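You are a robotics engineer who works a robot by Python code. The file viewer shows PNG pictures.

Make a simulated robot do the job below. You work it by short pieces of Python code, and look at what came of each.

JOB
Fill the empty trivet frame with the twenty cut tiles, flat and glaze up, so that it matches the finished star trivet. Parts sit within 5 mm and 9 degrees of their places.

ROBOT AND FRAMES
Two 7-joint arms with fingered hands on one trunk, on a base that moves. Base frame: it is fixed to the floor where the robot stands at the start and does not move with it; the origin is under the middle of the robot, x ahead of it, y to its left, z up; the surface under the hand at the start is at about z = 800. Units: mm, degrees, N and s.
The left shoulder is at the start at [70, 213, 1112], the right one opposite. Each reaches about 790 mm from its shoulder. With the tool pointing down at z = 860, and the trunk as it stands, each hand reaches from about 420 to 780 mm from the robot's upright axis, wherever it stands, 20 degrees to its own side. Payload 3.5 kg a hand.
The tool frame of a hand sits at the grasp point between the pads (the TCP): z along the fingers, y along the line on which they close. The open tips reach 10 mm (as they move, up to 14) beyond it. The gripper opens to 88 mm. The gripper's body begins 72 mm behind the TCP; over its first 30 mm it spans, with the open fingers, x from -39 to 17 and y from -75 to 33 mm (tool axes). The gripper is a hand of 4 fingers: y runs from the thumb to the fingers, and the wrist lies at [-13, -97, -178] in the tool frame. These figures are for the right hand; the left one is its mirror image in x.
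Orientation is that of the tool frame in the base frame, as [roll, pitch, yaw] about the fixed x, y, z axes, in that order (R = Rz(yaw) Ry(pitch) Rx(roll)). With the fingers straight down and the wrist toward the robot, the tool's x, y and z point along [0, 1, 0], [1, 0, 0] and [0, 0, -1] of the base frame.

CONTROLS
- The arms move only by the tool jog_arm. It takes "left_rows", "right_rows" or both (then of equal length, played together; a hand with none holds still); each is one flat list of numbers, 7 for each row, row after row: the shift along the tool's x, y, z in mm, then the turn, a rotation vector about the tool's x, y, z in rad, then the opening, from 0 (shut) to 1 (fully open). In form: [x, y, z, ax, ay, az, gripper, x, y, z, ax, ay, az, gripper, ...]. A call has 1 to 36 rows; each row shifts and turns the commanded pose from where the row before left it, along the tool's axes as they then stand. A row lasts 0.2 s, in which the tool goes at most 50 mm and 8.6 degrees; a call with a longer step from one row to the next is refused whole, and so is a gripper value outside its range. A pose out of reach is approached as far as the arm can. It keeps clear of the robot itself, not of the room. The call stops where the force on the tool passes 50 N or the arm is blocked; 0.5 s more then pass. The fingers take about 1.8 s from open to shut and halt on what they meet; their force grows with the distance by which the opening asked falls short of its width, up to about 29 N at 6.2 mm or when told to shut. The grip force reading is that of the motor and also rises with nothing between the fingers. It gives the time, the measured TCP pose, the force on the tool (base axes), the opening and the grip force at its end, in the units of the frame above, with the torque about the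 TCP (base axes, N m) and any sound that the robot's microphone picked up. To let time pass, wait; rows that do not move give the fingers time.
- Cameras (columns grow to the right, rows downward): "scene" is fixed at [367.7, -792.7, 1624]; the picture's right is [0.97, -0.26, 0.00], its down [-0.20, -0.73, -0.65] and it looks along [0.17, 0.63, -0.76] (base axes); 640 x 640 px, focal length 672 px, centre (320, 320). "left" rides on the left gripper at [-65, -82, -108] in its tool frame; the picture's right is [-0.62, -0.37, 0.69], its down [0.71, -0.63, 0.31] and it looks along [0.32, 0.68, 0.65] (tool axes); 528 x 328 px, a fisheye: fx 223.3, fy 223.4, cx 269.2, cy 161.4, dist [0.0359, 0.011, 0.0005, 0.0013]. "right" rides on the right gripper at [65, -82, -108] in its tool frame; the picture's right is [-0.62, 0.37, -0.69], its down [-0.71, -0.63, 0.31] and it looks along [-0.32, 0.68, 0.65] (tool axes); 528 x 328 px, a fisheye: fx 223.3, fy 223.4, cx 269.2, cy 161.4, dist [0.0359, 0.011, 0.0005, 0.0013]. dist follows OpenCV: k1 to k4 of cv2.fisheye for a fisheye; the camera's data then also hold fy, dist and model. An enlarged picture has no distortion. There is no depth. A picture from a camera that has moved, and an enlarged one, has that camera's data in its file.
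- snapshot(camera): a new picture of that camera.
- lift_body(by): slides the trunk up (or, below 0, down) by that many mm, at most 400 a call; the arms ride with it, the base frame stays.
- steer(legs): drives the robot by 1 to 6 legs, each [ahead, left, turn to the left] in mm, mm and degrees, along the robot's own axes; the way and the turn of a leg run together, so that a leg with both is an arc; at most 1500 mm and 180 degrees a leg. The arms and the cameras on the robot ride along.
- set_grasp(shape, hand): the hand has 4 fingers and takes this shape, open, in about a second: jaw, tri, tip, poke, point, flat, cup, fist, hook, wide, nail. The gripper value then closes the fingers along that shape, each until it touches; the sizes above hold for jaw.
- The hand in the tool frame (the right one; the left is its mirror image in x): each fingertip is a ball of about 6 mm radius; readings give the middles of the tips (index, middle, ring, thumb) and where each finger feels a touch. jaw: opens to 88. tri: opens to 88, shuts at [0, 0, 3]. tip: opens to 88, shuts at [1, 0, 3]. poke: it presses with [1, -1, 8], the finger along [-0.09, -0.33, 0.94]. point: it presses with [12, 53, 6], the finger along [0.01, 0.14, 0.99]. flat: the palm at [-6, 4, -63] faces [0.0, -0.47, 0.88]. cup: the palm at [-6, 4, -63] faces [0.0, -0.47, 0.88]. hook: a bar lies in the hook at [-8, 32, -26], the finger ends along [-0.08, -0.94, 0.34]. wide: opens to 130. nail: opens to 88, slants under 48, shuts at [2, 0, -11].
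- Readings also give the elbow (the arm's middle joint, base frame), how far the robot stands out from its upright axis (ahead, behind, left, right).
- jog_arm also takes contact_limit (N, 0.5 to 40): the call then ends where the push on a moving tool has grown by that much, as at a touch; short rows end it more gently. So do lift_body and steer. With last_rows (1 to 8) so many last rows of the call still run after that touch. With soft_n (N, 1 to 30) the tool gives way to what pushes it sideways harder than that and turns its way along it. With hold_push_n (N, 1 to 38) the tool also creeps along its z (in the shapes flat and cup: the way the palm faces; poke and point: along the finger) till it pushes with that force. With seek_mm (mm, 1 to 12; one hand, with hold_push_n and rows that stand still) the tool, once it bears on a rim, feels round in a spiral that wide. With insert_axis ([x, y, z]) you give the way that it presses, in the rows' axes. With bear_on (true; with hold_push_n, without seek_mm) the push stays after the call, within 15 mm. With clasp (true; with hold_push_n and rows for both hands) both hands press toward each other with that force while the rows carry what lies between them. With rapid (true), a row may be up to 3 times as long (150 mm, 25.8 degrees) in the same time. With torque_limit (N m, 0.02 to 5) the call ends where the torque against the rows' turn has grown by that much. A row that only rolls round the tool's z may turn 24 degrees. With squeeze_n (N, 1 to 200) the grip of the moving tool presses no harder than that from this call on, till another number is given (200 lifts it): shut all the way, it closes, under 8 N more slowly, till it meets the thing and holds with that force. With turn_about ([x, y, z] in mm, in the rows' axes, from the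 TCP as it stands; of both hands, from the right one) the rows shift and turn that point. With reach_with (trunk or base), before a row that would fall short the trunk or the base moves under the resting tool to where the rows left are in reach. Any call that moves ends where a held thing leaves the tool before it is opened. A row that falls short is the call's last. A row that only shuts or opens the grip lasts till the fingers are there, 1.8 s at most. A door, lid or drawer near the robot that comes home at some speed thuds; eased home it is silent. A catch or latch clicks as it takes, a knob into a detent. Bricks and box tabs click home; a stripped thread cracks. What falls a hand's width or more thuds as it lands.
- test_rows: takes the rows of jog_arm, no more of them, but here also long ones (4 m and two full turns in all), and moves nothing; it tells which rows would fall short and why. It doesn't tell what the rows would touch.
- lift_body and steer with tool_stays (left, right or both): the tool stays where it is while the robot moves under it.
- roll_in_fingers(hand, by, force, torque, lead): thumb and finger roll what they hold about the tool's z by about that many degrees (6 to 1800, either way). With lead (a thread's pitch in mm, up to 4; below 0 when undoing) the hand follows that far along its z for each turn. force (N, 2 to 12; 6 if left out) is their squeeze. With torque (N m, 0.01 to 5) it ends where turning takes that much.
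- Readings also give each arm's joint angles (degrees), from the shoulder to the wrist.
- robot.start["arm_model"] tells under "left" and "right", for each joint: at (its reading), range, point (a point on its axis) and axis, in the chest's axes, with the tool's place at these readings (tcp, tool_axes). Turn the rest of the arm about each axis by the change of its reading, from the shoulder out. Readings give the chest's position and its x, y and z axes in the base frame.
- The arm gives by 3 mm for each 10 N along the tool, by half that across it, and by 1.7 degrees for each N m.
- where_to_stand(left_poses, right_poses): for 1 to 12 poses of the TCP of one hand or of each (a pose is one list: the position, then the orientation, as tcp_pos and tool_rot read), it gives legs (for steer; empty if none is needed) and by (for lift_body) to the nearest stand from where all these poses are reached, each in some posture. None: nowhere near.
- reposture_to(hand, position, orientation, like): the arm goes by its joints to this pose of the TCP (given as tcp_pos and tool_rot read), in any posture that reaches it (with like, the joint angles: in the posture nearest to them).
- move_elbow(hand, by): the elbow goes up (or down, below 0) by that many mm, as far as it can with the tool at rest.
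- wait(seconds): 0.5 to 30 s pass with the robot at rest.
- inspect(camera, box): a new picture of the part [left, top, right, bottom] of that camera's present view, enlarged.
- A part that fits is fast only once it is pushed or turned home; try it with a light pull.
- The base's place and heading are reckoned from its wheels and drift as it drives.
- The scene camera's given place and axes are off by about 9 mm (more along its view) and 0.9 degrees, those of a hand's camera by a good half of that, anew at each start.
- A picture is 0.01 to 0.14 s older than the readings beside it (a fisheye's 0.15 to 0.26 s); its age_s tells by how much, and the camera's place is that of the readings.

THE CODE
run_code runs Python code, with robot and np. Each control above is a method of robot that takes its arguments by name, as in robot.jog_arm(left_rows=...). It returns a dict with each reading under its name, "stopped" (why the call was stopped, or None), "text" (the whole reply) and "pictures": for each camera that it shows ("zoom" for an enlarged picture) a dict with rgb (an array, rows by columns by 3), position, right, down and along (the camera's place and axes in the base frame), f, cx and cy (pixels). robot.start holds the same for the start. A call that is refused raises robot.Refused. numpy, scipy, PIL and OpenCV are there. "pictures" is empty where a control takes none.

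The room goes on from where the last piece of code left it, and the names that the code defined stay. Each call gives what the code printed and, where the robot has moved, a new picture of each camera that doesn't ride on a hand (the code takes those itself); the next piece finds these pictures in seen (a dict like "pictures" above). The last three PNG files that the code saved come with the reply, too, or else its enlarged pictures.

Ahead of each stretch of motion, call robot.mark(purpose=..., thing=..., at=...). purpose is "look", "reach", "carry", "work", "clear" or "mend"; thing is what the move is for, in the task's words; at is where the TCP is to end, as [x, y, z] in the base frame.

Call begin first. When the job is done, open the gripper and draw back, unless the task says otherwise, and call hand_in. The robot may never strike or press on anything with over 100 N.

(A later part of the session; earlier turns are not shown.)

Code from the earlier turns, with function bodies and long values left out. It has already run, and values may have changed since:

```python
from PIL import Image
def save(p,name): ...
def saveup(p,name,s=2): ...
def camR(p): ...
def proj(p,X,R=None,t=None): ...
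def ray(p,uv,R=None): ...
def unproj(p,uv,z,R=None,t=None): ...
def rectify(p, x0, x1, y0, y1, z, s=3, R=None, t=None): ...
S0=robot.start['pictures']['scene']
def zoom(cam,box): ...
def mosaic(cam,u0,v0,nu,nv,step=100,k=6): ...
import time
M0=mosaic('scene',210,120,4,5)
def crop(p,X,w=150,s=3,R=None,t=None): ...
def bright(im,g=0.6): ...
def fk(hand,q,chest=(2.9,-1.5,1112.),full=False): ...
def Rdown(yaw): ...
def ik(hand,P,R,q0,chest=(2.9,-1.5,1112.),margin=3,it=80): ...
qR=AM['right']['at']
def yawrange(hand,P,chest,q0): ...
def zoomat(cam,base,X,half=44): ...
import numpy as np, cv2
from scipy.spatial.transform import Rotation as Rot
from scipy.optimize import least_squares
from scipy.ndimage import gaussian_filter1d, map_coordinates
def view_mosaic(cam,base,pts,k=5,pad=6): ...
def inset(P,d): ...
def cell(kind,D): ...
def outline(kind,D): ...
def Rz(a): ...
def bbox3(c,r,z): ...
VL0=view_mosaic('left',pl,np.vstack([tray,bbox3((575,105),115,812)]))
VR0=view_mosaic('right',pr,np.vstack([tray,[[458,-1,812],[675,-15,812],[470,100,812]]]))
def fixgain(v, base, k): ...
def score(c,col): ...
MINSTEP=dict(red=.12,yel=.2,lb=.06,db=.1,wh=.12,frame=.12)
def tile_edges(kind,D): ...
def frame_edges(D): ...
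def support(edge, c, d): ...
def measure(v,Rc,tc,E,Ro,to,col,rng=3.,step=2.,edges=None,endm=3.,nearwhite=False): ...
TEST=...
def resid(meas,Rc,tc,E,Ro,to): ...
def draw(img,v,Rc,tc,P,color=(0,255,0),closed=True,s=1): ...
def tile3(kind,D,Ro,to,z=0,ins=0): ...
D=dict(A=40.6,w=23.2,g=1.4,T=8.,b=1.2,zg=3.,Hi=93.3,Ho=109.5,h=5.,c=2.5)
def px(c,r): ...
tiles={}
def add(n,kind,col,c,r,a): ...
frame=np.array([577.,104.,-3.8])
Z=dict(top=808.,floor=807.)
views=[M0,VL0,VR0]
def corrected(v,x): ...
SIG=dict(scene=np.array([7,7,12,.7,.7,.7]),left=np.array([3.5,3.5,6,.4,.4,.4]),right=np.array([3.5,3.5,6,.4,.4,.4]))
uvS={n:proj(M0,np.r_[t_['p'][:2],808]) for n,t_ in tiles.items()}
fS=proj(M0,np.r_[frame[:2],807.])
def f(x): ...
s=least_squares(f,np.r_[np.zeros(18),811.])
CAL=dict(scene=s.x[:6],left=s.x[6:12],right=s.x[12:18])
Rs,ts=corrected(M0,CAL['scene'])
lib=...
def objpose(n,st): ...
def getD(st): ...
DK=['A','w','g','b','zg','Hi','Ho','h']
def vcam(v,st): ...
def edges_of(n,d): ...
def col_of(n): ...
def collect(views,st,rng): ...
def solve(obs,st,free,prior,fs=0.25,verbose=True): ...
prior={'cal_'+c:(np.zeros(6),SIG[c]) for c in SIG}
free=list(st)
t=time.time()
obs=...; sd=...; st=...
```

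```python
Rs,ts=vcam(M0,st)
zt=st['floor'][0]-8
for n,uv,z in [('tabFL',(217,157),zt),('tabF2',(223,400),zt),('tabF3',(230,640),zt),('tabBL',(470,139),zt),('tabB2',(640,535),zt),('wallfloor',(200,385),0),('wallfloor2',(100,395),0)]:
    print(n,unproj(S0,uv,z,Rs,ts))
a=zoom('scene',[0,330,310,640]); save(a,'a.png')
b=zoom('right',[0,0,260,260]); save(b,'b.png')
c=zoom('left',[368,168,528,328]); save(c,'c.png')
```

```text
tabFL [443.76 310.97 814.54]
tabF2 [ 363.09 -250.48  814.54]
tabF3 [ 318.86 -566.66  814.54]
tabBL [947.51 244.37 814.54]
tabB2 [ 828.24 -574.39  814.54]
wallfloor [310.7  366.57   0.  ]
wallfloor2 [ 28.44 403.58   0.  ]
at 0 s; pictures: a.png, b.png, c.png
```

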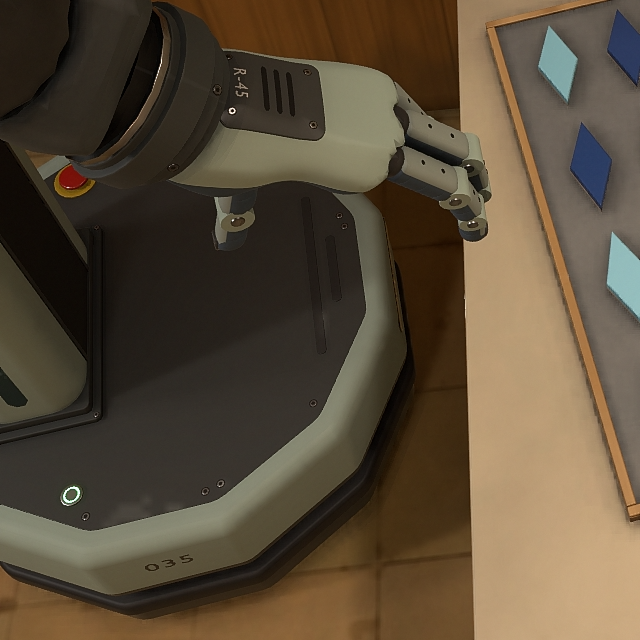

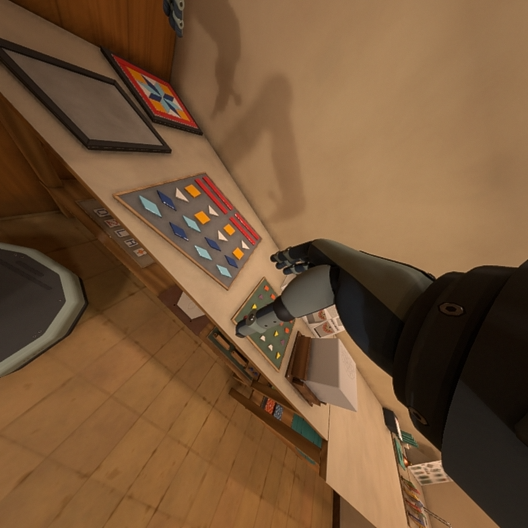

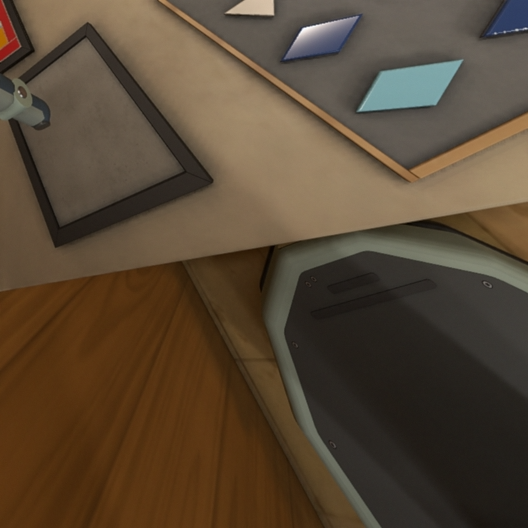

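```python
def toB(P,stand):
    x,y,h,dz=stand; return Rz(-h)@(np.array(P,float)-[x,y,0])
def yr(hand,P,stand,q0,margin=4):
    Pb=toB(P,stand); chest=(2.9,-1.5,1112.+stand[3]); h=stand[2]
    for y0 in (20,0,50,-30,-60):
        q,e=ik(hand,Pb,Rdown(y0),q0,chest,margin,it=150)
        if e<1: break
    else: return None
    out=[]
    for sg in (-1,1):
        qq=q.copy(); y=y0
        while abs(y+h)<200:
            q2,e=ik(hand,Pb,Rdown(y+sg*10),qq,chest,margin,it=40)
            if e>1: break
            qq=q2; y+=sg*10
        out.append(y+h)
    return out
C=st['frame'][:2]; Rf=Rz(st['frame'][2])[:2,:2]
P2={'Tnear':C+Rf@[-57,0],'Tright':C+Rf@[0,-57],'Tleft':C+Rf@[0,57],'Tfar':C+Rf@[57,0],'Qfl':C+Rf@[47,47],'Sfar':C+Rf@[78,10],'Sleft':C+Rf@[-10,78],'T1':st['T1'][:2],'T3':st['T3'][:2],'T4':st['T4'][:2],'S4':st['S4'][:2],'L4':st['L4'][:2]}
t=time.time()
for stand in [(0,0,0,0),(70,0,0,0),(75,50,0,0),(70,0,25,0),(75,50,25,0),(70,0,45,0),(75,50,45,0),(75,50,25,-80),(75,50,25,60)]:
    print(stand,{n:yr('right',np.r_[p,825],stand,qR) for n,p in P2.items()})
print(time.time()-t)
```

```text
(0, 0, 0, 0) {'Tnear': [-20, 160], 'Tright': [-40, 130], 'Tleft': [-30, 110], 'Tfar': [-40, 90], 'Qfl': [-20, 80], 'Sfar': [-30, 70], 'Sleft': [-20, 100], 'T1': [-110, 200], 'T3': [-160, 100], 'T4': [-110, 40], 'S4': [-50, 0], 'L4': [-200, 200]}
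(70, 0, 0, 0) {'Tnear': [-10, 170], 'Tright': [-40, 200], 'Tleft': [0, 140], 'Tfar': [-20, 130], 'Qfl': [-10, 120], 'Sfar': [-20, 110], 'Sleft': [0, 130], 'T1': [-200, 200], 'T3': [-200, 200], 'T4': [-150, 80], 'S4': [-100, 40], 'L4': [-200, 180]}
(75, 50, 0, 0) {'Tnear': [-30, 180], 'Tright': [-60, 200], 'Tleft': [-20, 160], 'Tfar': [-40, 150], 'Qfl': [-20, 140], 'Sfar': [-40, 130], 'Sleft': [-10, 150], 'T1': [-200, 200], 'T3': [-200, 200], 'T4': [-140, 60], 'S4': [-90, 30], 'L4': [-200, 190]}
(70, 0, 25, 0) {'Tnear': [-175, 205], 'Tright': [-195, 205], 'Tleft': [-65, 205], 'Tfar': [-95, 205], 'Qfl': [-65, 205], 'Sfar': [-85, 205], 'Sleft': [-55, 205], 'T1': [5, 205], 'T3': [-205, 185], 'T4': [-205, 105], 'S4': [-135, 65], 'L4': [-205, 165]}
(75, 50, 25, 0) {'Tnear': [55, 205], 'Tright': [-195, 205], 'Tleft': [-185, 205], 'Tfar': [-205, 205], 'Qfl': [-205, 205], 'Sfar': [-205, 205], 'Sleft': [-185, 205], 'T1': [-15, 195], 'T3': [-205, 185], 'T4': [-175, 75], 'S4': [-125, 45], 'L4': [-205, 35]}
(70, 0, 45, 0) {'Tnear': [85, 205], 'Tright': [55, 205], 'Tleft': [-175, 205], 'Tfar': [-195, 205], 'Qfl': [-195, 205], 'Sfar': [-195, 205], 'Sleft': [-175, 205], 'T1': [15, 185], 'T3': [-205, 35], 'T4': [-195, 15], 'S4': [-145, 25], 'L4': None}
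(75, 50, 45, 0) {'Tnear': [95, 205], 'Tright': [55, 205], 'Tleft': [35, 205], 'Tfar': [-195, 205], 'Qfl': [-195, 205], 'Sfar': [-205, 205], 'Sleft': [-175, 205], 'T1': [-5, 175], 'T3': [-205, 15], 'T4': [-175, 5], 'S4': [-135, 15], 'L4': None}
(75, 50, 25, -80) {'Tnear': [65, 205], 'Tright': [35, 205], 'Tleft': [-185, 205], 'Tfar': [-205, 205], 'Qfl': [-95, 205], 'Sfar': [-205, 205], 'Sleft': [-95, 205], 'T1': [15, 195], 'T3': [-205, 185], 'T4': [-185, 85], 'S4': [-135, 55], 'L4': [-205, 25]}
(75, 50, 25, 60) {'Tnear': [-175, 205], 'Tright': [-195, 205], 'Tleft': [-195, 205], 'Tfar': [-205, 205], 'Qfl': [-195, 205], 'Sfar': [-205, 205], 'Sleft': [-105, 205], 'T1': [-205, 195], 'T3': [-205, 195], 'T4': [-165, 45], 'S4': [-125, 45], 'L4': [-205, 45]}
26.253708600997925
at 0 s; pictures: none, as the robot has not moved
```

```python
def pose_of(r,hand):
    return np.array(r[hand+'_tcp_pos'],float),Rot.from_euler('xyz',r[hand+'_tool_rot'],degrees=True).as_matrix()
def rows_from(P0,R0,seq):
    rows=[]
    for P,R,g in seq:
        rows+=list(R0.T@(np.asarray(P,float)-P0))+list(Rot.from_matrix(R0.T@R).as_rotvec())+[float(g)]
        P0,R0=np.asarray(P,float),R
    return [float(a) for a in rows]
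def test_stand(stand,path,leftP=None):
    P0,R0=pose_of(robot.start,'right'); seq=[]; last=stand[2]
    for p,y in path:
        Pb=toB(p,stand)-[0,0,stand[3]]
        n=max(1,int(np.ceil(abs(y-last)/100)))
        Pp=seq[-1][0] if seq else P0
        for i in range(1,n+1): seq.append((Pp+(Pb-Pp)*i/n,Rdown(last+(y-last)*i/n-stand[2]),1))
        last=y
    L0,LR=pose_of(robot.start,'left')
    lseq=[(toB(leftP,stand)-[0,0,stand[3]],Rdown(-stand[2]),1)]*len(seq)
    r=robot.test_rows(right_rows=rows_from(P0,R0,seq),left_rows=rows_from(L0,LR,lseq))
    return r
stand=(70,15,22,0); LP=[560,225,1190]
def Z3(p,z=825): return np.r_[p[:2],z]
for name,path in {'S4':[(Z3(st['S4']),3),(Z3(P2['Sfar']),-3)],
  'Sleft':[(Z3(st['S2']),3),(Z3(P2['Sleft']),87)],
  'Tright':[(Z3(st['T3']),0),(Z3(P2['Tright']),-93)],
  'Tnear':[(Z3(st['T3']),0),(Z3(P2['Tnear']),177)],
  'L4':[(Z3(st['L4']),0),(Z3(C),110)],
  'L1':[(Z3(st['L1']),0),(Z3(C),-26)],
  'T1':[(Z3(st['T1']),180),(Z3(P2['Tnear']),0)]}.items():
    r=test_stand(stand,path,LP); print(name,r['text'])
print(r.keys())
```

```text
S4 every row is in reach
left fingertips at the last pose, as now bent (base frame): [[575.0, -11.0, 1189.0], [581.0, 1.0, 1188.0], [586.0, 14.0, 1191.0], [485.0, 31.0, 1190.0]]
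right fingertips at the last pose, as now bent (base frame): [[584.0, -184.0, 824.0], [579.0, -197.0, 823.0], [573.0, -209.0, 826.0], [492.0, -146.0, 825.0]]
Sleft every row is in reach
left fingertips at the last pose, as now bent (base frame): [[575.0, -11.0, 1189.0], [581.0, 1.0, 1188.0], [586.0, 14.0, 1191.0], [485.0, 31.0, 1190.0]]
right fingertips at the last pose, as now bent (base frame): [[503.0, -22.0, 824.0], [516.0, -27.0, 823.0], [529.0, -33.0, 826.0], [465.0, -114.0, 825.0]]
Tright every row is in reach
left fingertips at the last pose, as now bent (base frame): [[575.0, -11.0, 1189.0], [581.0, 1.0, 1188.0], [586.0, 14.0, 1191.0], [485.0, 31.0, 1190.0]]
right fingertips at the last pose, as now bent (base frame): [[422.0, -241.0, 824.0], [409.0, -236.0, 823.0], [396.0, -230.0, 826.0], [459.0, -149.0, 825.0]]
Tnear every row is in reach
left fingertips at the last pose, as now bent (base frame): [[575.0, -11.0, 1189.0], [581.0, 1.0, 1188.0], [586.0, 14.0, 1191.0], [485.0, 31.0, 1190.0]]
right fingertips at the last pose, as now bent (base frame): [[364.0, -103.0, 824.0], [369.0, -90.0, 823.0], [375.0, -77.0, 826.0], [456.0, -140.0, 825.0]]
L4 every row is in reach
left fingertips at the last pose, as now bent (base frame): [[575.0, -11.0, 1189.0], [581.0, 1.0, 1188.0], [586.0, 14.0, 1191.0], [485.0, 31.0, 1190.0]]
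right fingertips at the last pose, as now bent (base frame): [[459.0, -94.0, 824.0], [473.0, -94.0, 823.0], [487.0, -94.0, 826.0], [460.0, -193.0, 825.0]]
L1 right hand would fall short: row 1, 2 (row 1: joint 4 at its end (1 is at the shoulder); short by 177.0 mm and 12.0 degrees; another posture of the arm reaches the last pose; with reach_with the robot looks for a place from which the rows are in reach)
left fingertips at the last pose, as now bent (base frame): [[575.0, -11.0, 1189.0], [581.0, 1.0, 1188.0], [586.0, 14.0, 1191.0], [485.0, 31.0, 1190.0]]
right fingertips at the last pose, as now bent (base frame): [[499.0, -176.0, 824.0], [489.0, -186.0, 823.0], [479.0, -196.0, 826.0], [429.0, -106.0, 825.0]]
T1 every row is in reach
left fingertips at the last pose, as now bent (base frame): [[575.0, -11.0, 1189.0], [581.0, 1.0, 1188.0], [586.0, 14.0, 1191.0], [485.0, 31.0, 1190.0]]
right fingertips at the last pose, as now bent (base frame): [[458.0, -133.0, 824.0], [454.0, -146.0, 823.0], [448.0, -159.0, 826.0], [364.0, -100.0, 825.0]]
dict_keys(['stopped', 'text', 'every row is in reach', 'left fingertips at the last pose, as now bent (base frame)', 'right fingertips at the last pose, as now bent (base frame)', 'pictures'])
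at 0 s; pictures: scene
```

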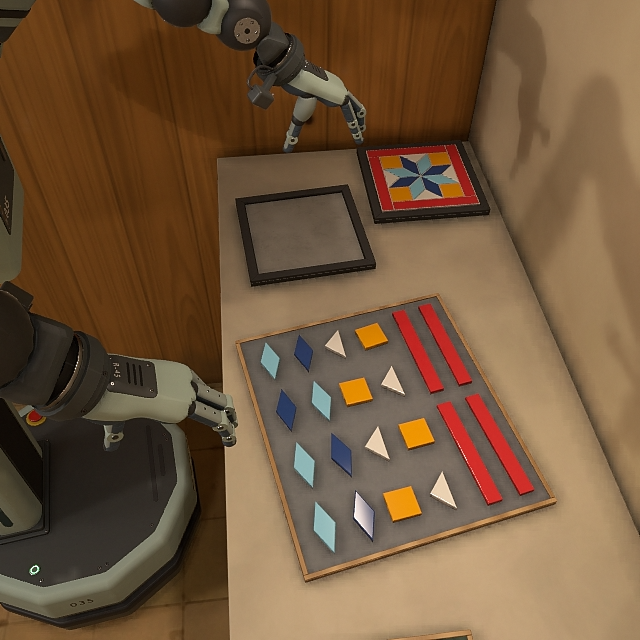

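```python
need={'L1':(st['L1'],[0]),'D2':(st['D2'],[0]),'L4':(st['L4'],[0]),'S4':(st['S4'],[4]),'S3':(st['S3'],[2]),'T4':(st['T4'],[0]),
 'Sfar':(P2['Sfar'],[-3]),'Snear':(C+Rf@[-78,-10],[-3]),'Sleft':(P2['Sleft'],[87]),'Sright':(C+Rf@[10,-78],[87]),
 'Tfar':(P2['Tfar'],[-3]),'Tleft':(P2['Tleft'],[87]),'Tright':(P2['Tright'],[-93]),'Tnear':(P2['Tnear'],[177]),'C':(C,[-26,110])}
def reach_margin(stand,p,yaw,z):
    Pb=toB(np.r_[p[:2],z],stand); chest=(2.9,-1.5,1112.+stand[3]); best=-1
    q0=np.array([110,20,-50,90,-40,-20,-20.])
    for m in (4,10,18):
        y=yaw-stand[2]; q=q0
        q,e=ik('right',Pb,Rdown(y*0.5),q,chest,m,it=25)
        q,e=ik('right',Pb,Rdown(y),q,chest,m,it=80)
        if e>1: break
        best=m
    return best
t=time.time()
for stand in [(70,15,22,100),(50,0,15,50),(50,0,22,50),(50,30,15,50),(30,0,22,50),(70,30,12,50),(50,30,22,80),(30,30,22,40),(70,50,10,50),(70,50,15,80)]:
    print(stand,{n:min(reach_margin(stand,p,y,z) for y in ys for z in (822,870)) for n,(p,ys) in need.items()})
print(time.time()-t)
```

```text
(70, 15, 22, 100) {'L1': -1, 'D2': 4, 'L4': 18, 'S4': 18, 'S3': 18, 'T4': 18, 'Sfar': 18, 'Snear': 10, 'Sleft': 18, 'Sright': 18, 'Tfar': 18, 'Tleft': 18, 'Tright': 10, 'Tnear': 18, 'C': 18}
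(50, 0, 15, 50) {'L1': -1, 'D2': -1, 'L4': 18, 'S4': 18, 'S3': 18, 'T4': 18, 'Sfar': 18, 'Snear': 10, 'Sleft': 18, 'Sright': 18, 'Tfar': 18, 'Tleft': 18, 'Tright': 4, 'Tnear': 18, 'C': 10}
(50, 0, 22, 50) {'L1': -1, 'D2': -1, 'L4': 18, 'S4': 18, 'S3': 18, 'T4': 18, 'Sfar': 18, 'Snear': 10, 'Sleft': 18, 'Sright': 18, 'Tfar': 18, 'Tleft': 18, 'Tright': 10, 'Tnear': 18, 'C': 18}
(50, 30, 15, 50) {'L1': -1, 'D2': 4, 'L4': 18, 'S4': 18, 'S3': 18, 'T4': 18, 'Sfar': 18, 'Snear': 10, 'Sleft': 18, 'Sright': 18, 'Tfar': 18, 'Tleft': 18, 'Tright': 10, 'Tnear': 18, 'C': 10}
(30, 0, 22, 50) {'L1': -1, 'D2': -1, 'L4': 18, 'S4': 18, 'S3': 18, 'T4': 18, 'Sfar': 18, 'Snear': 18, 'Sleft': 18, 'Sright': 18, 'Tfar': 18, 'Tleft': 18, 'Tright': 10, 'Tnear': 18, 'C': 18}
(70, 30, 12, 50) {'L1': -1, 'D2': -1, 'L4': 18, 'S4': 18, 'S3': 18, 'T4': 18, 'Sfar': 18, 'Snear': 10, 'Sleft': 18, 'Sright': 18, 'Tfar': 18, 'Tleft': 18, 'Tright': 4, 'Tnear': 18, 'C': 10}
(50, 30, 22, 80) {'L1': -1, 'D2': 4, 'L4': 18, 'S4': 18, 'S3': 18, 'T4': 18, 'Sfar': 18, 'Snear': 10, 'Sleft': 18, 'Sright': 18, 'Tfar': 18, 'Tleft': 18, 'Tright': 18, 'Tnear': 18, 'C': 18}
(30, 30, 22, 40) {'L1': -1, 'D2': 4, 'L4': 18, 'S4': 18, 'S3': 18, 'T4': 18, 'Sfar': 18, 'Snear': 10, 'Sleft': 18, 'Sright': 18, 'Tfar': 18, 'Tleft': 18, 'Tright': 18, 'Tnear': 18, 'C': 18}
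(70, 50, 10, 50) {'L1': -1, 'D2': 4, 'L4': 18, 'S4': 18, 'S3': 18, 'T4': 18, 'Sfar': 18, 'Snear': 10, 'Sleft': 18, 'Sright': 18, 'Tfar': 18, 'Tleft': 18, 'Tright': 4, 'Tnear': 18, 'C': 10}
(70, 50, 15, 80) {'L1': -1, 'D2': 4, 'L4': 18, 'S4': 18, 'S3': 18, 'T4': 18, 'Sfar': 18, 'Snear': 10, 'Sleft': 18, 'Sright': 18, 'Tfar': 18, 'Tleft': 18, 'Tright': 10, 'Tnear': 18, 'C': 18}
19.52708339691162
at 0 s; pictures: none, as the robot has not moved
```

```python
for stand in [(0,0,22,0),(0,0,22,60),(0,40,22,40),(0,40,22,80),(0,60,20,60),(20,50,18,80),(30,50,18,110),(20,40,22,110),(-20,40,25,60)]:
    print(stand,{n:min(reach_margin(stand,p,y,z) for y in ys for z in (822,865)) for n,(p,ys) in need.items()})
```

```text
(0, 0, 22, 0) {'L1': -1, 'D2': 4, 'L4': 18, 'S4': 18, 'S3': 18, 'T4': 18, 'Sfar': 18, 'Snear': 18, 'Sleft': 18, 'Sright': 18, 'Tfar': 18, 'Tleft': 18, 'Tright': 10, 'Tnear': 18, 'C': 18}
(0, 0, 22, 60) {'L1': -1, 'D2': 10, 'L4': 18, 'S4': 18, 'S3': 18, 'T4': 18, 'Sfar': 18, 'Snear': 18, 'Sleft': 18, 'Sright': 18, 'Tfar': 18, 'Tleft': 18, 'Tright': 10, 'Tnear': 18, 'C': 18}
(0, 40, 22, 40) {'L1': -1, 'D2': 10, 'L4': 18, 'S4': 18, 'S3': 18, 'T4': 18, 'Sfar': 18, 'Snear': 18, 'Sleft': 18, 'Sright': 18, 'Tfar': 18, 'Tleft': 18, 'Tright': 18, 'Tnear': 18, 'C': 18}
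(0, 40, 22, 80) {'L1': 4, 'D2': 18, 'L4': 18, 'S4': 18, 'S3': 18, 'T4': 18, 'Sfar': 18, 'Snear': 18, 'Sleft': 18, 'Sright': 18, 'Tfar': 18, 'Tleft': 18, 'Tright': 10, 'Tnear': 18, 'C': 18}
(0, 60, 20, 60) {'L1': 4, 'D2': 18, 'L4': 18, 'S4': -1, 'S3': 18, 'T4': 18, 'Sfar': 18, 'Snear': 18, 'Sleft': 18, 'Sright': 18, 'Tfar': 18, 'Tleft': 18, 'Tright': 18, 'Tnear': 18, 'C': 18}
(20, 50, 18, 80) {'L1': 4, 'D2': 10, 'L4': 18, 'S4': 18, 'S3': 18, 'T4': 18, 'Sfar': 18, 'Snear': 18, 'Sleft': 18, 'Sright': 18, 'Tfar': 18, 'Tleft': 18, 'Tright': 10, 'Tnear': 18, 'C': 18}
(30, 50, 18, 110) {'L1': 4, 'D2': 18, 'L4': 18, 'S4': 18, 'S3': 18, 'T4': 18, 'Sfar': 18, 'Snear': 18, 'Sleft': 18, 'Sright': 18, 'Tfar': 18, 'Tleft': 18, 'Tright': 10, 'Tnear': 10, 'C': 18}
(20, 40, 22, 110) {'L1': 4, 'D2': 18, 'L4': 18, 'S4': 18, 'S3': 18, 'T4': 18, 'Sfar': 18, 'Snear': 18, 'Sleft': 18, 'Sright': 18, 'Tfar': 18, 'Tleft': 18, 'Tright': 18, 'Tnear': 18, 'C': 18}
(-20, 40, 25, 60) {'L1': 4, 'D2': 18, 'L4': 18, 'S4': -1, 'S3': 18, 'T4': 18, 'Sfar': 18, 'Snear': 18, 'Sleft': 18, 'Sright': 18, 'Tfar': 18, 'Tleft': 18, 'Tright': 18, 'Tnear': 18, 'C': 18}
at 0 s; pictures: none, as the robot has not moved
```

```python
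stand=(10,35,22,90); LP=[548,215,1215]
def test_stand(stand,path,leftP=None):
    P0,R0=pose_of(robot.start,'right'); seq=[]; last=stand[2]
    for p,y in path:
        Pb=toB(p,stand)-[0,0,stand[3]]
        n=max(1,int(np.ceil(abs(y-last)/100)))
        Pp=seq[-1][0] if seq else P0
        for i in range(1,n+1): seq.append((Pp+(Pb-Pp)*i/n,Rdown(last+(y-last)*i/n-stand[2]),1))
        last=y
    L0,LR=pose_of(robot.start,'left')
    lseq=[(toB(leftP,stand)-[0,0,stand[3]],Rdown(0),1)]*len(seq)
    return robot.test_rows(right_rows=rows_from(P0,R0,seq),left_rows=rows_from(L0,LR,lseq))
def pp(a,ya,b,yb): return [(Z3(st['T4'],870),0),(Z3(a,865),ya),(Z3(a,820),ya),(Z3(a,865),ya),(Z3(b,865),yb),(Z3(b,825),yb)]
for name,path in {'S4':pp(st['S4'],4,P2['Sfar'],-3),'S3':pp(st['S3'],4,C+Rf@[-78,-10],-3),
  'Sleft':pp(st['S2'],3,P2['Sleft'],87),
  'Tright':pp(st['T3'],0,P2['Tright'],-93),
  'Tnear':pp(st['T3'],0,P2['Tnear'],177),
  'L4':pp(st['L4'],0,C,110),
  'L1':pp(st['L1'],0,C,-26),
  'T1':pp(st['T1'],180,P2['Tnear'],0),'T1b':pp(st['T1'],180,P2['Tright'],87)}.items():
    r=test_stand(stand,path,LP); print(name,r['text'].split('\n')[0])
```

```text
S4 every row is in reach
S3 every row is in reach
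Sleft every row is in reach
Tright every row is in reach
Tnear every row is in reach
L4 every row is in reach
L1 every row is in reach
T1 every row is in reach
T1b every row is in reach
at 0 s; pictures: scene
```

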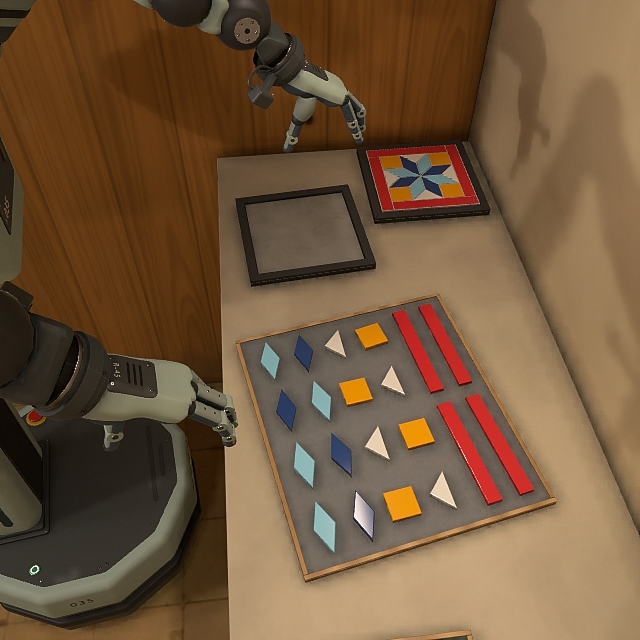

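```python
LOG=[]
def brief(r,hand='right'):
    print('t',r['clock'],'stop',r['stopped'],'P',r[hand+'_tcp_pos'],'rot',r[hand+'_tool_rot'],'F',r[hand+'_ft_force'],'gap',r[hand+'_finger_gap'],'gf',r[hand+'_gripper_force'])
robot.mark(purpose='reach',thing='red border strip on the tray',at=[657,-240,860])
r=robot.lift_body(by=90); brief(r)
r=robot.steer(legs=[[16,33,22]]); brief(r)
r=robot.set_grasp(shape='tri',hand='right'); print(r['text'])
cur=r
```

```text
t 1.7 stop None P [306.8, -471.9, 1191.8] rot [-179.8, -0.2, 90.1] F [-0.5, 0.2, 0.6] gap 87.6 gf 0.1
t 3.7 stop None P [472.9, -281.6, 1194.1] rot [-179.9, 0.0, 112.5] F [0.4, 0.5, 0.2] gap 87.6 gf 0.0
clock: 4.6
left_tcp_pos: [545.2, 203.5, 1163.7]
left_tool_rot: [-179.8, 0.0, 112.4]
left_ft_force: [0.1, -0.4, -0.4]
left_wrist_torque: [0.01, 0.0, 0.03]
left_finger_gap: 87.5
left_gripper_force: 0.1
left_shape: jaw
left_fingertips: [[-5.4, 48.9, 1.6], [8.9, 50.0, 3.0], [22.9, 50.2, -0.3], [0.0, -50.1, 0.8]]
left_joint angles: [141.5, -10.3, 51.6, 74.6, 53.1, -24.0, -2.0]
left_elbow: [198.8, 264.7, 1411.8]
right_tcp_pos: [473.4, -281.9, 1192.8]
right_tool_rot: [-179.9, -0.1, 112.5]
right_ft_force: [-0.2, -0.2, 0.2]
right_wrist_torque: [0.02, 0.01, -0.01]
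right_finger_gap: 86.5
right_gripper_force: 0.3
right_shape: tri
right_fingertips: [[7.2, 49.6, 1.5], [-7.1, 49.2, 2.1], [-21.2, -6.1, -45.6], [-0.1, -50.7, 1.8]]
right_joint angles: [170.0, 2.7, -80.8, 116.6, -58.6, -32.8, -35.0]
right_elbow: [220.3, -154.7, 1487.9]
trunk travel left (down, up): [-764.0, 76.0]
robot x, y, heading: [10.1, 34.0, 22.5]
stands out: [624.0, 265.0, 273.0, 535.0]
chest position: [12.2, 35.3, 1200.8]
chest axes: [[0.9238, 0.3829, -0.0023], [-0.3829, 0.9238, 0.0017], [0.0028, -0.0007, 1.0]]
at 5 s; pictures: scene
```

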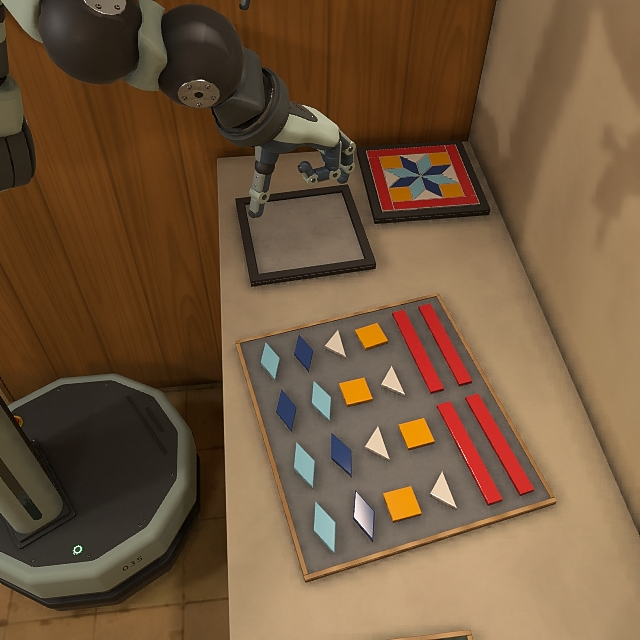

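```python
src=open('lib1.py').read()
old="""            img[rr,cc]=cv2.remap(np.asarray(z['rgb']).astype('uint8'),q[...,0].astype('float32'),q[...,1].astype('float32'),cv2.INTER_LINEAR)"""
new="""            pt=cv2.remap(np.asarray(z['rgb']).astype('uint8'),q[...,0].astype('float32'),q[...,1].astype('float32'),cv2.INTER_LINEAR)
            sm=cv2.resize(pt,(us[i+1]-us[i],vs[j+1]-vs[j]),interpolation=cv2.INTER_AREA).astype(float).sum(-1)
            ref=np.asarray(base['rgb'])[vs[j]:vs[j+1],us[i]:us[i+1]].astype(float).sum(-1); okk=(sm>60)&(ref>60)
            gain=np.median(ref[okk]/sm[okk]) if okk.sum()>50 else 1.
            img[rr,cc]=np.clip(pt*gain,0,255).astype('uint8')"""
assert old in src; src=src.replace(old,new); open('lib1.py','w').write(src); exec(src)
VIEWS={'M0':M0,'VL0':VL0,'VR0':VR0}
def take(cam,pts,vid,r=None,k=5):
    base=robot.snapshot(camera=cam)['pictures'][cam]
    v=view_mosaic(cam,base,pts,k); v['id']=vid; v['base']=base
    r=cur if r is None else r
    if cam!='scene':
        v['pivot'],v['Rtool']=pose_of(r,cam); v['tips']=np.array(r[cam+'_fingertips'])
    VIEWS[vid]=v
    return v
def framepts(h=112): return np.array([[a*h,b*h,0] for a in(-1,0,1) for b in(-1,0,1)])@Rz(st['frame'][2]).T+np.r_[st['frame'][:2],st['floor'][0]]
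def traypts(): return np.array([[x,y,st['top'][0]] for x in(410,570,740) for y in(-150,-330,-515)])
t=time.time()
VL1=take('left',np.vstack([framepts(),traypts()]),'VL1'); VR1=take('right',np.vstack([framepts(),traypts()]),'VR1')
print(time.time()-t)
def overlay(v,name,st_=None,names=None,size=1300):
    st_=st if st_ is None else st_
    im=v['rgb'].copy(); Rc,tc=vcam(v,st_); d=getD(st_)
    for n in (names if names is not None else list(tiles)+['frame']):
        Ro,to=objpose(n,st_)
        if n=='frame':
            sq=np.array([[1,1,0],[1,-1,0],[-1,-1,0],[-1,1,0.]])
            draw(im,v,Rc,tc,sq*d['Hi']@Ro.T+to); draw(im,v,Rc,tc,(sq*d['Ho']+[0,0,d['h']])@Ro.T+to)
        else: draw(im,v,Rc,tc,tile3(tiles[n]['kind'],d,Ro,to,-d['b']))
    I=Image.fromarray(im); I.thumbnail((size,size)); I.save(name)
overlay(VL1,'a.png'); overlay(VR1,'b.png')
for v in (VL1,VR1):
    print(v['Rtool'].T@(v['position']-v['pivot']), Rot.from_matrix(v['Rtool'].T@camR(v)).as_rotvec(degrees=True))
for v,h in ((VL0,'left'),(VR0,'right')):
    v['pivot'],v['Rtool']=pose_of(robot.start,h)
    print(v['Rtool'].T@(v['position']-v['pivot']), Rot.from_matrix(v['Rtool'].T@camR(v)).as_rotvec(degrees=True))
```

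```text
21.4207866191864
[ -63.18  -82.23 -109.31] [ -45.25  -43.68 -128.48]
[  64.51  -81.79 -108.84] [-44.92  43.62 128.45]
[ -66.31  -83.98 -108.82] [ -45.03  -43.95 -128.35]
[  66.6   -81.19 -109.66] [-44.96  43.74 128.49]
at 5 s; pictures: a.png, b.png
```

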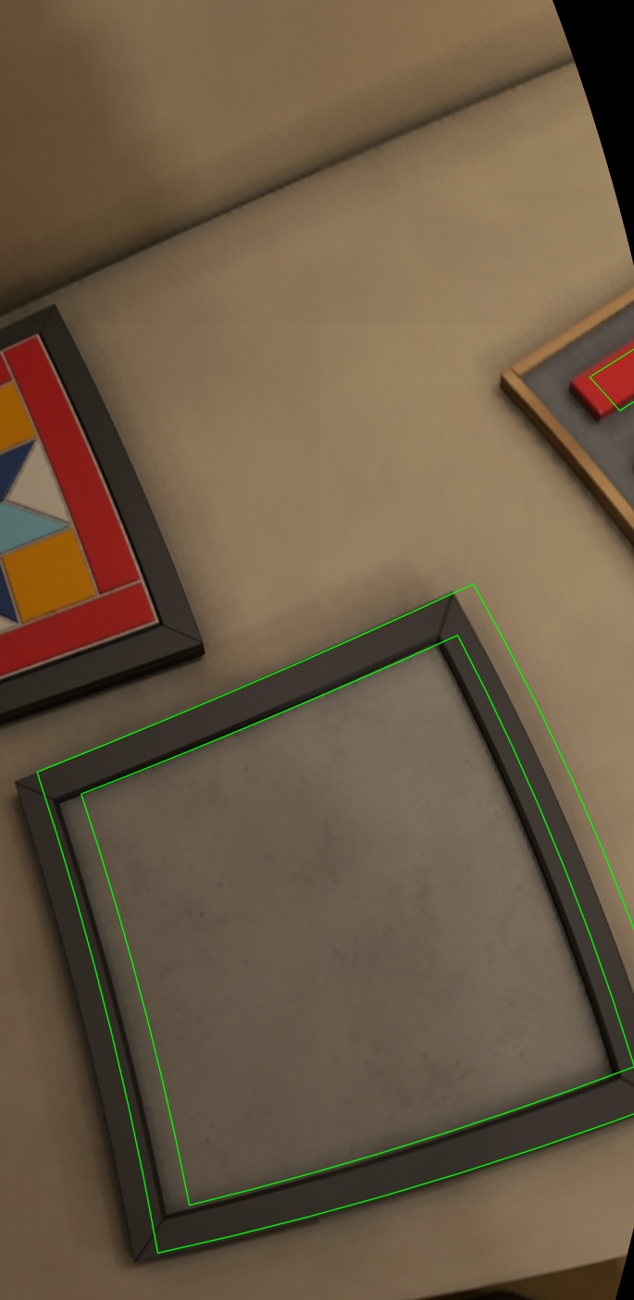

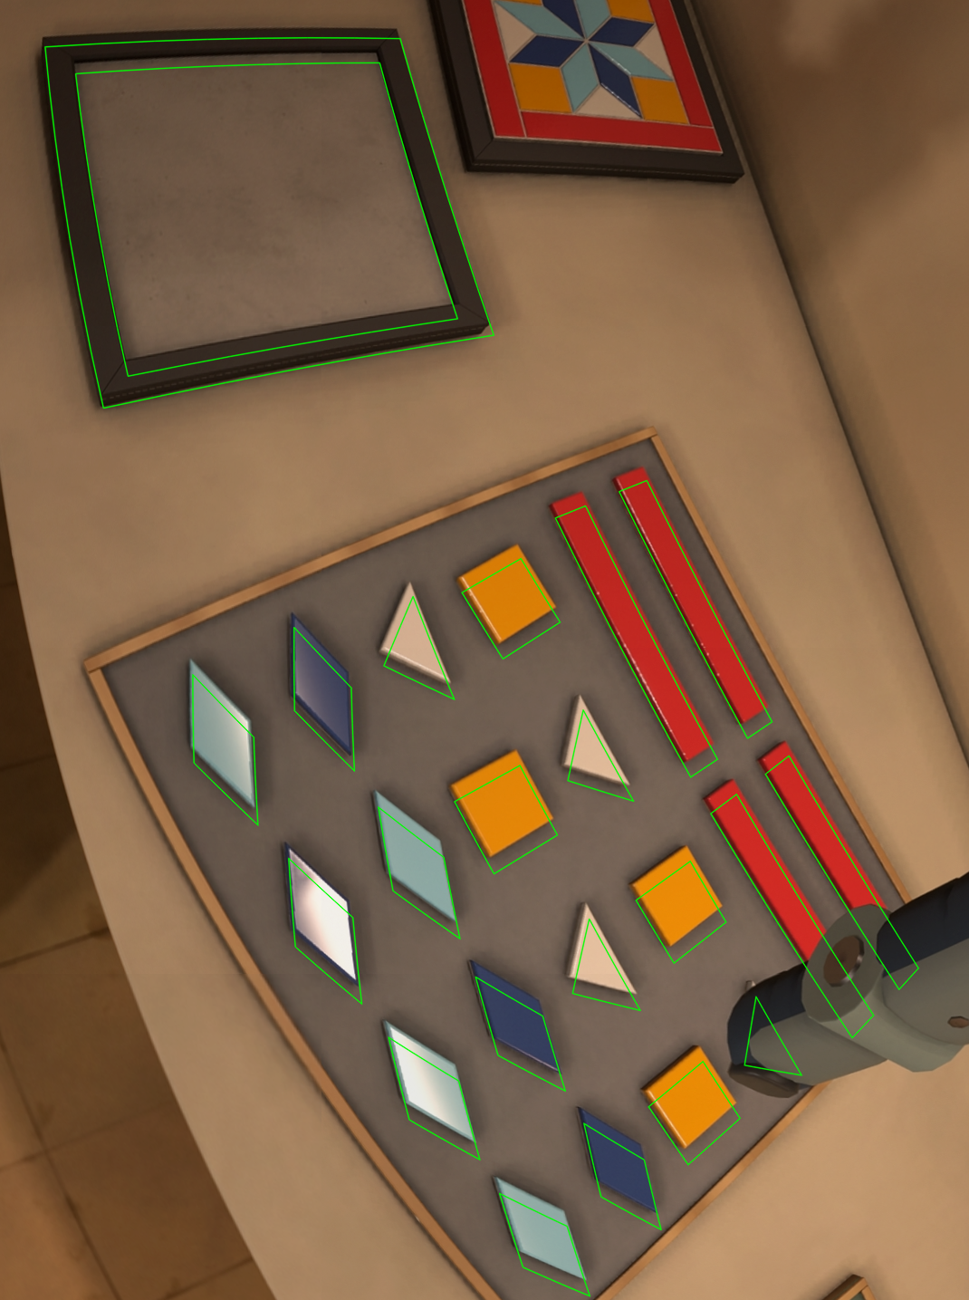

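```python
lib=r'''
MOUNT={'right':(np.array([65.,-82,-108.5]),Rot.from_rotvec([-44.97,43.68,128.47],degrees=True).as_matrix()),
       'left':(np.array([-65.,-82,-108.5]),Rot.from_rotvec([-44.97,-43.68,-128.47],degrees=True).as_matrix())}
def setcam(v,R,t):
    v['position']=np.array(t,float); v['right'],v['down'],v['along']=R.T.copy()
def fuse(v):
    if 'raw' not in v: v['raw']=(camR(v),np.array(v['position'],float))
    R1,t1=v['raw']; m,Rm=MOUNT[v['cam']]
    R2=v['Rtool']@Rm; t2=v['pivot']+v['Rtool']@m
    setcam(v,Rot.from_matrix([R1,R2]).mean().as_matrix(),(t1+t2)/2)
def vcam(v,st):
    R,t=corrected(v,st['cal_'+v['cam']])
    k='v_'+v['id']
    if k in st:
        x=st[k]; piv=v['pivot']; Q=Rot.from_rotvec(np.radians(x[3:])).as_matrix()
        R=Q@R; t=piv+Q@(t-piv)+x[:3]
    if v.get('odo'):
        o=st['odo']; Q=Rz(o[2]); R=Q@R; t=Q@t+[o[0],o[1],0]
    return R,t
def vtool(v,st):
    """tool pose that goes with the fitted camera pose"""
    R,t=vcam(v,st); x=st['cal_'+v['cam']]; m,Rm=MOUNT[v['cam']]
    Rn=R@Rot.from_rotvec(np.radians(x[3:])).as_matrix().T; tn=t-Rn@x[:3]
    Rt=Rn@Rm.T
    return tn-Rt@m,Rt
VP=np.array([.6,.6,.6,.09,.09,.09])
def addview(v,objs):
    fuse(v); v['objs']=list(objs); st['v_'+v['id']]=np.zeros(6); prior['v_'+v['id']]=(np.zeros(6),VP)
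'''
open('lib4.py','w').write(lib); exec(lib)
s3=open('lib3.py').read().replace("'top','dims')","'top','dims','odo' if v.get('odo') else '')"); 
s3=s3.replace("def vcam(v,st):","def vcam_old(v,st):"); open('lib3.py','w').write(s3); exec(s3)
allobj=list(tiles)+['frame']
for v in (VL0,VR0): v['odo']=True; addview(v,allobj)
addview(VL1,['frame']); addview(VR1,[n for n in allobj if n not in('T4',)])
st['odo']=np.zeros(3); prior['odo']=(np.zeros(3),np.array([2,2,.4]))
# coarse: shift the new views
for v in (VL1,VR1):
    k='v_'+v['id']; st[k]=np.array([0,-8.,0,0,0,0])
    for rng in (6,3,1.5):
        ob=collect([v],st,rng); st,_=solve(ob,st,[k],{k:(np.zeros(6),np.array([10,10,10,.5,.5,.5]))},fs=max(.25,rng/5))
    print(st[k])
views=[M0,VL0,VR0,VL1,VR1]
obs=collect(views,st,1.3)
for i in range(2): st,sd=solve(obs,st,list(st),prior,fs=1. if i==0 else .25)
obs=collect(views,st,1.3); st,sd=solve(obs,st,list(st),prior)
for k in st: print(k,st[k],sd[k])
```

```text
VL1 179 mad 0.07 out 0.06
VL1 181 mad 0.06 out 0.06
VL1 180 mad 0.05 out 0.06
[ 1.29 -8.07 -3.62 -0.07  0.06 -0.3 ]
VR1 1322 mad 0.19 out 0.05
VR1 1315 mad 0.17 out 0.03
VR1 1329 mad 0.16 out 0.02
[-2.47 -7.48  0.32  0.   -0.01 -0.29]
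M0 1530 mad 0.09 out 0.01
VL0 975 mad 0.11 out 0.02
VR0 1206 mad 0.12 out 0.01
VL1 180 mad 0.08 out 0.04
VR1 1327 mad 0.16 out 0.01
M0 1530 mad 0.07 out 0.03
VL0 975 mad 0.09 out 0.03
VR0 1206 mad 0.10 out 0.01
VL1 180 mad 0.05 out 0.04
VR1 1327 mad 0.14 out 0.03
M0 1562 mad 0.07 out 0.02
VL0 1001 mad 0.09 out 0.04
VR0 1369 mad 0.14 out 0.01
VL1 172 mad 0.04 out 0.00
VR1 1358 mad 0.14 out 0.02
L1 [ 440.71 -200.89   89.57] [2.28 2.09 0.25]
D2 [ 445.54 -290.19   88.65] [2.33 2.16 0.3 ]
L3 [ 449.93 -379.11   94.43] [2.42 2.31 0.25]
L4 [ 454.52 -468.22   95.02] [2.55 2.53 0.25]
D1 [ 492.15 -197.83   88.82] [2.33 2.11 0.26]
L2 [ 496.84 -287.4    94.35] [2.37 2.18 0.25]
D3 [ 501.37 -376.82   96.88] [2.46 2.34 0.28]
D4 [ 506.1  -465.41   91.6 ] [2.59 2.55 0.28]
T1 [ 543.72 -195.42  177.43] [2.41 2.15 0.3 ]
Q2 [ 548.59 -284.71    1.36] [2.45 2.22 0.33]
T3 [ 552.86 -373.7   179.32] [2.53 2.38 0.3 ]
Q4 [ 557.79 -463.07    1.21] [2.66 2.59 0.34]
Q1 [ 600.41 -192.46    8.13] [2.51 2.21 0.31]
T2 [ 604.8  -281.79 -177.41] [2.55 2.29 0.3 ]
Q3 [ 609.48 -370.95    2.07] [2.64 2.43 0.32]
T4 [ 613.97 -460.17  179.51] [2.76 2.65 0.32]
S1 [ 659.1  -234.2    92.39] [2.66 2.32 0.22]
S2 [ 668.22 -412.51   93.8 ] [2.81 2.61 0.22]
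S3 [ 703.71 -231.87   92.42] [2.78 2.39 0.22]
S4 [ 712.86 -410.18   94.42] [2.93 2.68 0.22]
frame [553.    62.68  -2.95] [2.58 2.42 0.21]
top [821.97] [3.66]
floor [818.37] [3.67]
dims [ 39.74  21.57   1.01   1.17   3.27  90.27 105.81   5.  ] [0.19 0.11 0.05 0.32 0.19 0.43 0.51 0.21]
cal_scene [-6.14  2.45 -1.83 -0.8  -0.15 -0.62] [3.28 2.57 4.24 0.04 0.14 0.17]
cal_left [ -0.69  -2.7  -11.84   0.12  -0.11  -0.34] [2.41 2.29 3.17 0.17 0.11 0.15]
cal_right [-4.5  -0.48  2.87  0.24 -0.3   0.1 ] [2.33 2.08 2.87 0.16 0.1  0.15]
v_VL0 [-0.19 -0.02  0.96 -0.05 -0.   -0.03] [0.55 0.54 0.5  0.08 0.08 0.08]
v_VR0 [ 0.18  0.23 -0.39  0.01 -0.   -0.01] [0.55 0.54 0.49 0.07 0.07 0.07]
v_VL1 [ 0.18  0.01 -0.85  0.04  0.01  0.04] [0.55 0.54 0.5  0.08 0.08 0.08]
v_VR1 [-0.13 -0.22  0.29  0.    0.    0.02] [0.55 0.53 0.48 0.07 0.07 0.07]
odo [-0.16  2.32  0.3 ] [1.21 1.31 0.08]
at 5 s; pictures: none, as the robot has not moved
```

```python
lib=r'''
def yaw_of(R,near=0):
    y=np.degrees(np.arctan2(R[1,1],R[0,1])); return y+360*np.round((near-y)/360)
def bez(ctrl,u):
    from math import comb
    n=len(ctrl)-1; return sum(comb(n,i)*(u[:,None]**i)*((1-u[:,None])**(n-i))*np.asarray(c,float) for i,c in enumerate(ctrl))
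def plan(P0,R0,y0,P1,y1,g0,g1,up=0,down=0,vmax=38,wmax=7.6,v0=8,v1=7,gspan=(0,.7),R1=None,via=None):
    """smooth path: leaves straight up by about up, arrives straight down from about down"""
    P0=np.asarray(P0,float); P1=np.asarray(P1,float); ez=np.array([0,0,1.])
    ctrl=[P0]+([P0+ez*up*.6,P0+ez*up*1.3] if up else [])+([np.asarray(via,float)] if via is not None else [])+([P1+ez*down*1.3,P1+ez*down*.6] if down else [])+[P1]
    hs=[0.]+([0,0] if up else [])+([.5] if via is not None else [])+([1,1] if down else [])+[1.]
    u=np.linspace(0,1,600); X=bez(ctrl,u); h=bez([[a] for a in hs],u)[:,0]
    ds=np.linalg.norm(np.diff(X,axis=0),axis=1); s=np.r_[0,np.cumsum(ds)]; sm=(s[1:]+s[:-1])/2
    acc=9.
    vl=np.minimum(vmax,np.minimum(np.sqrt(v0**2+2*acc*sm),np.sqrt(v1**2+2*acc*.8*(s[-1]-sm))))
    dt=np.maximum(ds/vl,np.abs(np.diff(h)*(y1-y0))/wmax); T=np.r_[0,np.cumsum(dt)]
    n=max(1,int(np.ceil(T[-1]))); tt=np.linspace(0,T[-1],n+1)[1:]
    R1=Rdown(y1) if R1 is None else R1
    e0=Rot.from_matrix(Rdown(y0).T@R0).as_rotvec(); e1=Rot.from_matrix(Rdown(y1).T@R1).as_rotvec()
    seq=[]
    for i,t_ in enumerate(tt):
        p=np.array([np.interp(t_,T,X[:,k]) for k in range(3)]); a=np.interp(t_,T,h)
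        b=np.clip(((i+1)/n-gspan[0])/(gspan[1]-gspan[0]),0,1)
        seq.append((p,Rdown(y0+(y1-y0)*a)@Rot.from_rotvec(e0+(e1-e0)*a).as_matrix(),g0+(g1-g0)*b))
    return seq
class Arm: pass
def play(seq,**kw):
    """runs the poses from the believed pose H.P,H.R"""
    global cur
    for i in range(0,len(seq),36):
        part=seq[i:i+36]
        r=robot.jog_arm(right_rows=rows_from(H.P,H.R,part),**kw); cur=r
        if r['stopped']:
            H.P,H.R=pose_of(r,'right'); H.y=yaw_of(H.R,H.y); H.g=part[-1][2]; brief(r); return r
        for p,R,g in part: H.P,H.R,H.g=np.array(p),R,g; H.y=yaw_of(R,H.y)
    Pm,Rm=pose_of(r,'right')
    LOG.append((H.P.copy(),H.R.copy(),Pm,Rm,r['right_joint angles']))
    print('t %.1f rows %d P'%(r['clock'],len(seq)),H.P,'yaw %.1f'%H.y,'meas-bel',Pm-H.P,Rot.from_matrix(Rm@H.R.T).as_rotvec(degrees=True),'F',r['right_ft_force'],'gap',r['right_finger_gap'],'gf',r['right_gripper_force'])
    return r
def check(seq):
    r=robot.test_rows(right_rows=rows_from(H.P,H.R,seq[:36])); s=r['text'].split('\n')[0]
    return s
'''
open('lib5.py','w').write(lib); exec(lib)
H=Arm(); H.P,H.R=vtool(VR1,st); H.y=yaw_of(H.R); H.g=1.
print(H.P,H.y)
C=st['frame'][:2]; Rf=Rz(st['frame'][2])[:2,:2]
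def testpath(path):
    seq=[]; last=H.y; Pp=H.P
    for p,y in path:
        n=max(1,int(np.ceil(abs(y-last)/100)))
        for i in range(1,n+1): seq.append((Pp+(p-Pp)*i/n,Rdown(last+(y-last)*i/n),.4))
        last=y; Pp=p
    return check(seq)
for name,path in {'Tright':pp(st['T3'],0,C+Rf@[0,-57],-93),'Tnear':pp(st['T3'],0,C+Rf@[-57,0],177),'Sleft':pp(st['S2'],3,C+Rf@[-10,78],87),'Qfl':pp(st['S2'],3,C+Rf@[48,48],-3),'Snear':pp(st['S2'],3,C+Rf@[-78,-10],-3)}.items(): print(name,testpath(path))
seq=plan(H.P,H.R,H.y,np.r_[st['S1'][:2],868],st['S1'][2]-90,1,0.37,down=60)
for p,R,g in seq: print(p,round(yaw_of(R),1),round(g,2))
print(check(seq))
```

```text
[ 473.42 -282.29 1193.22] 22.53602548014436
Tright every row is in reach
Tnear every row is in reach
Sleft every row is in reach
Qfl every row is in reach
Snear every row is in reach
[ 480.24 -280.52 1184.12] 21.8 0.94
[ 491.7  -277.55 1168.74] 20.6 0.87
[ 507.73 -273.4  1147.01] 18.8 0.81
[ 527.75 -268.22 1119.45] 16.6 0.74
[ 548.19 -262.92 1090.72] 14.4 0.68
[ 568.27 -257.72 1061.73] 12.2 0.61
[ 587.88 -252.64 1032.39] 10.1 0.55
[ 606.83 -247.74 1002.59] 8.1 0.49
[ 624.8  -243.08  972.15] 6.1 0.42
[ 640.63 -238.98  941.72] 4.4 0.37
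[ 651.57 -236.15  915.3 ] 3.2 0.37
[ 657.31 -234.66  893.71] 2.6 0.37
[ 658.98 -234.23  877.74] 2.4 0.37
[ 659.1 -234.2  868. ] 2.4 0.37
every row is in reach
at 5 s; pictures: scene
```

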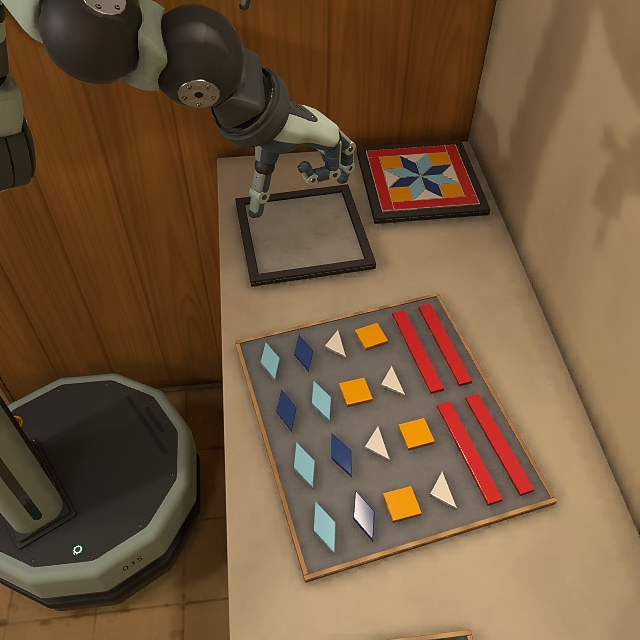

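```python
robot.mark(purpose='reach',thing='red border strip',at=[659,-234,824])
seq=plan(H.P,H.R,H.y,np.r_[st['S1'][:2],858],st['S1'][2]-90,1,0.37,down=60)
r=play(seq); print(r['text'])
pts=np.vstack([bbox3(st['S1'],95,822),[[659,-234,858]],bbox3(st['Q1'],40,822),bbox3(st['T1'],40,822)])
V=take('right',pts,'R2'); addview(V,['S1','S3','Q1','T2','T1','Q2','frame'])
overlay(V,'a.png',size=1600)
```

```text
t 8.6 rows 14 P [ 659.1 -234.2  858. ] yaw 2.4 meas-bel [-1.  -0.9  0.7] [-0.1   0.1  -0.09] F [0.4, -0.5, 1.5] gap 29.8 gf 0.0
clock: 8.6
left_tcp_pos: [545.3, 203.6, 1163.7]
left_tool_rot: [-179.8, 0.0, 112.4]
left_ft_force: [-0.4, -0.8, 1.1]
left_wrist_torque: [0.0, 0.01, 0.01]
left_finger_gap: 87.5
left_gripper_force: 0.1
left_shape: jaw
left_fingertips: [[-5.4, 48.9, 1.6], [8.9, 50.0, 3.0], [22.9, 50.2, -0.3], [0.0, -50.1, 0.8]]
left_joint angles: [141.8, -10.2, 51.7, 74.9, 53.2, -24.0, -1.9]
left_elbow: [196.3, 261.9, 1412.3]
right_tcp_pos: [658.1, -235.1, 858.7]
right_tool_rot: [-179.9, 0.1, 92.3]
right_ft_force: [0.4, -0.5, 1.5]
right_wrist_torque: [0.0, -0.01, 0.02]
right_finger_gap: 29.8
right_gripper_force: 0.0
right_shape: tri
right_fingertips: [[6.4, 21.9, 4.1], [-6.6, 22.1, 2.6], [-21.6, -5.2, -46.2], [-0.3, -23.6, 2.6]]
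right_joint angles: [109.4, 17.7, -41.0, 90.3, -33.9, 19.0, 1.3]
right_elbow: [443.3, -129.7, 1271.0]
right joints allow a turn about the tool's z of: [140.0, -60.0]
trunk travel left (down, up): [-764.0, 76.0]
robot x, y, heading: [10.1, 33.9, 22.5]
stands out: [624.0, 265.0, 272.0, 544.0]
chest position: [14.4, 35.6, 1199.6]
chest axes: [[0.9238, 0.3829, -0.0034], [-0.3829, 0.9238, 0.0018], [0.0039, -0.0003, 1.0]]
at 9 s; pictures: scene, a.png
```

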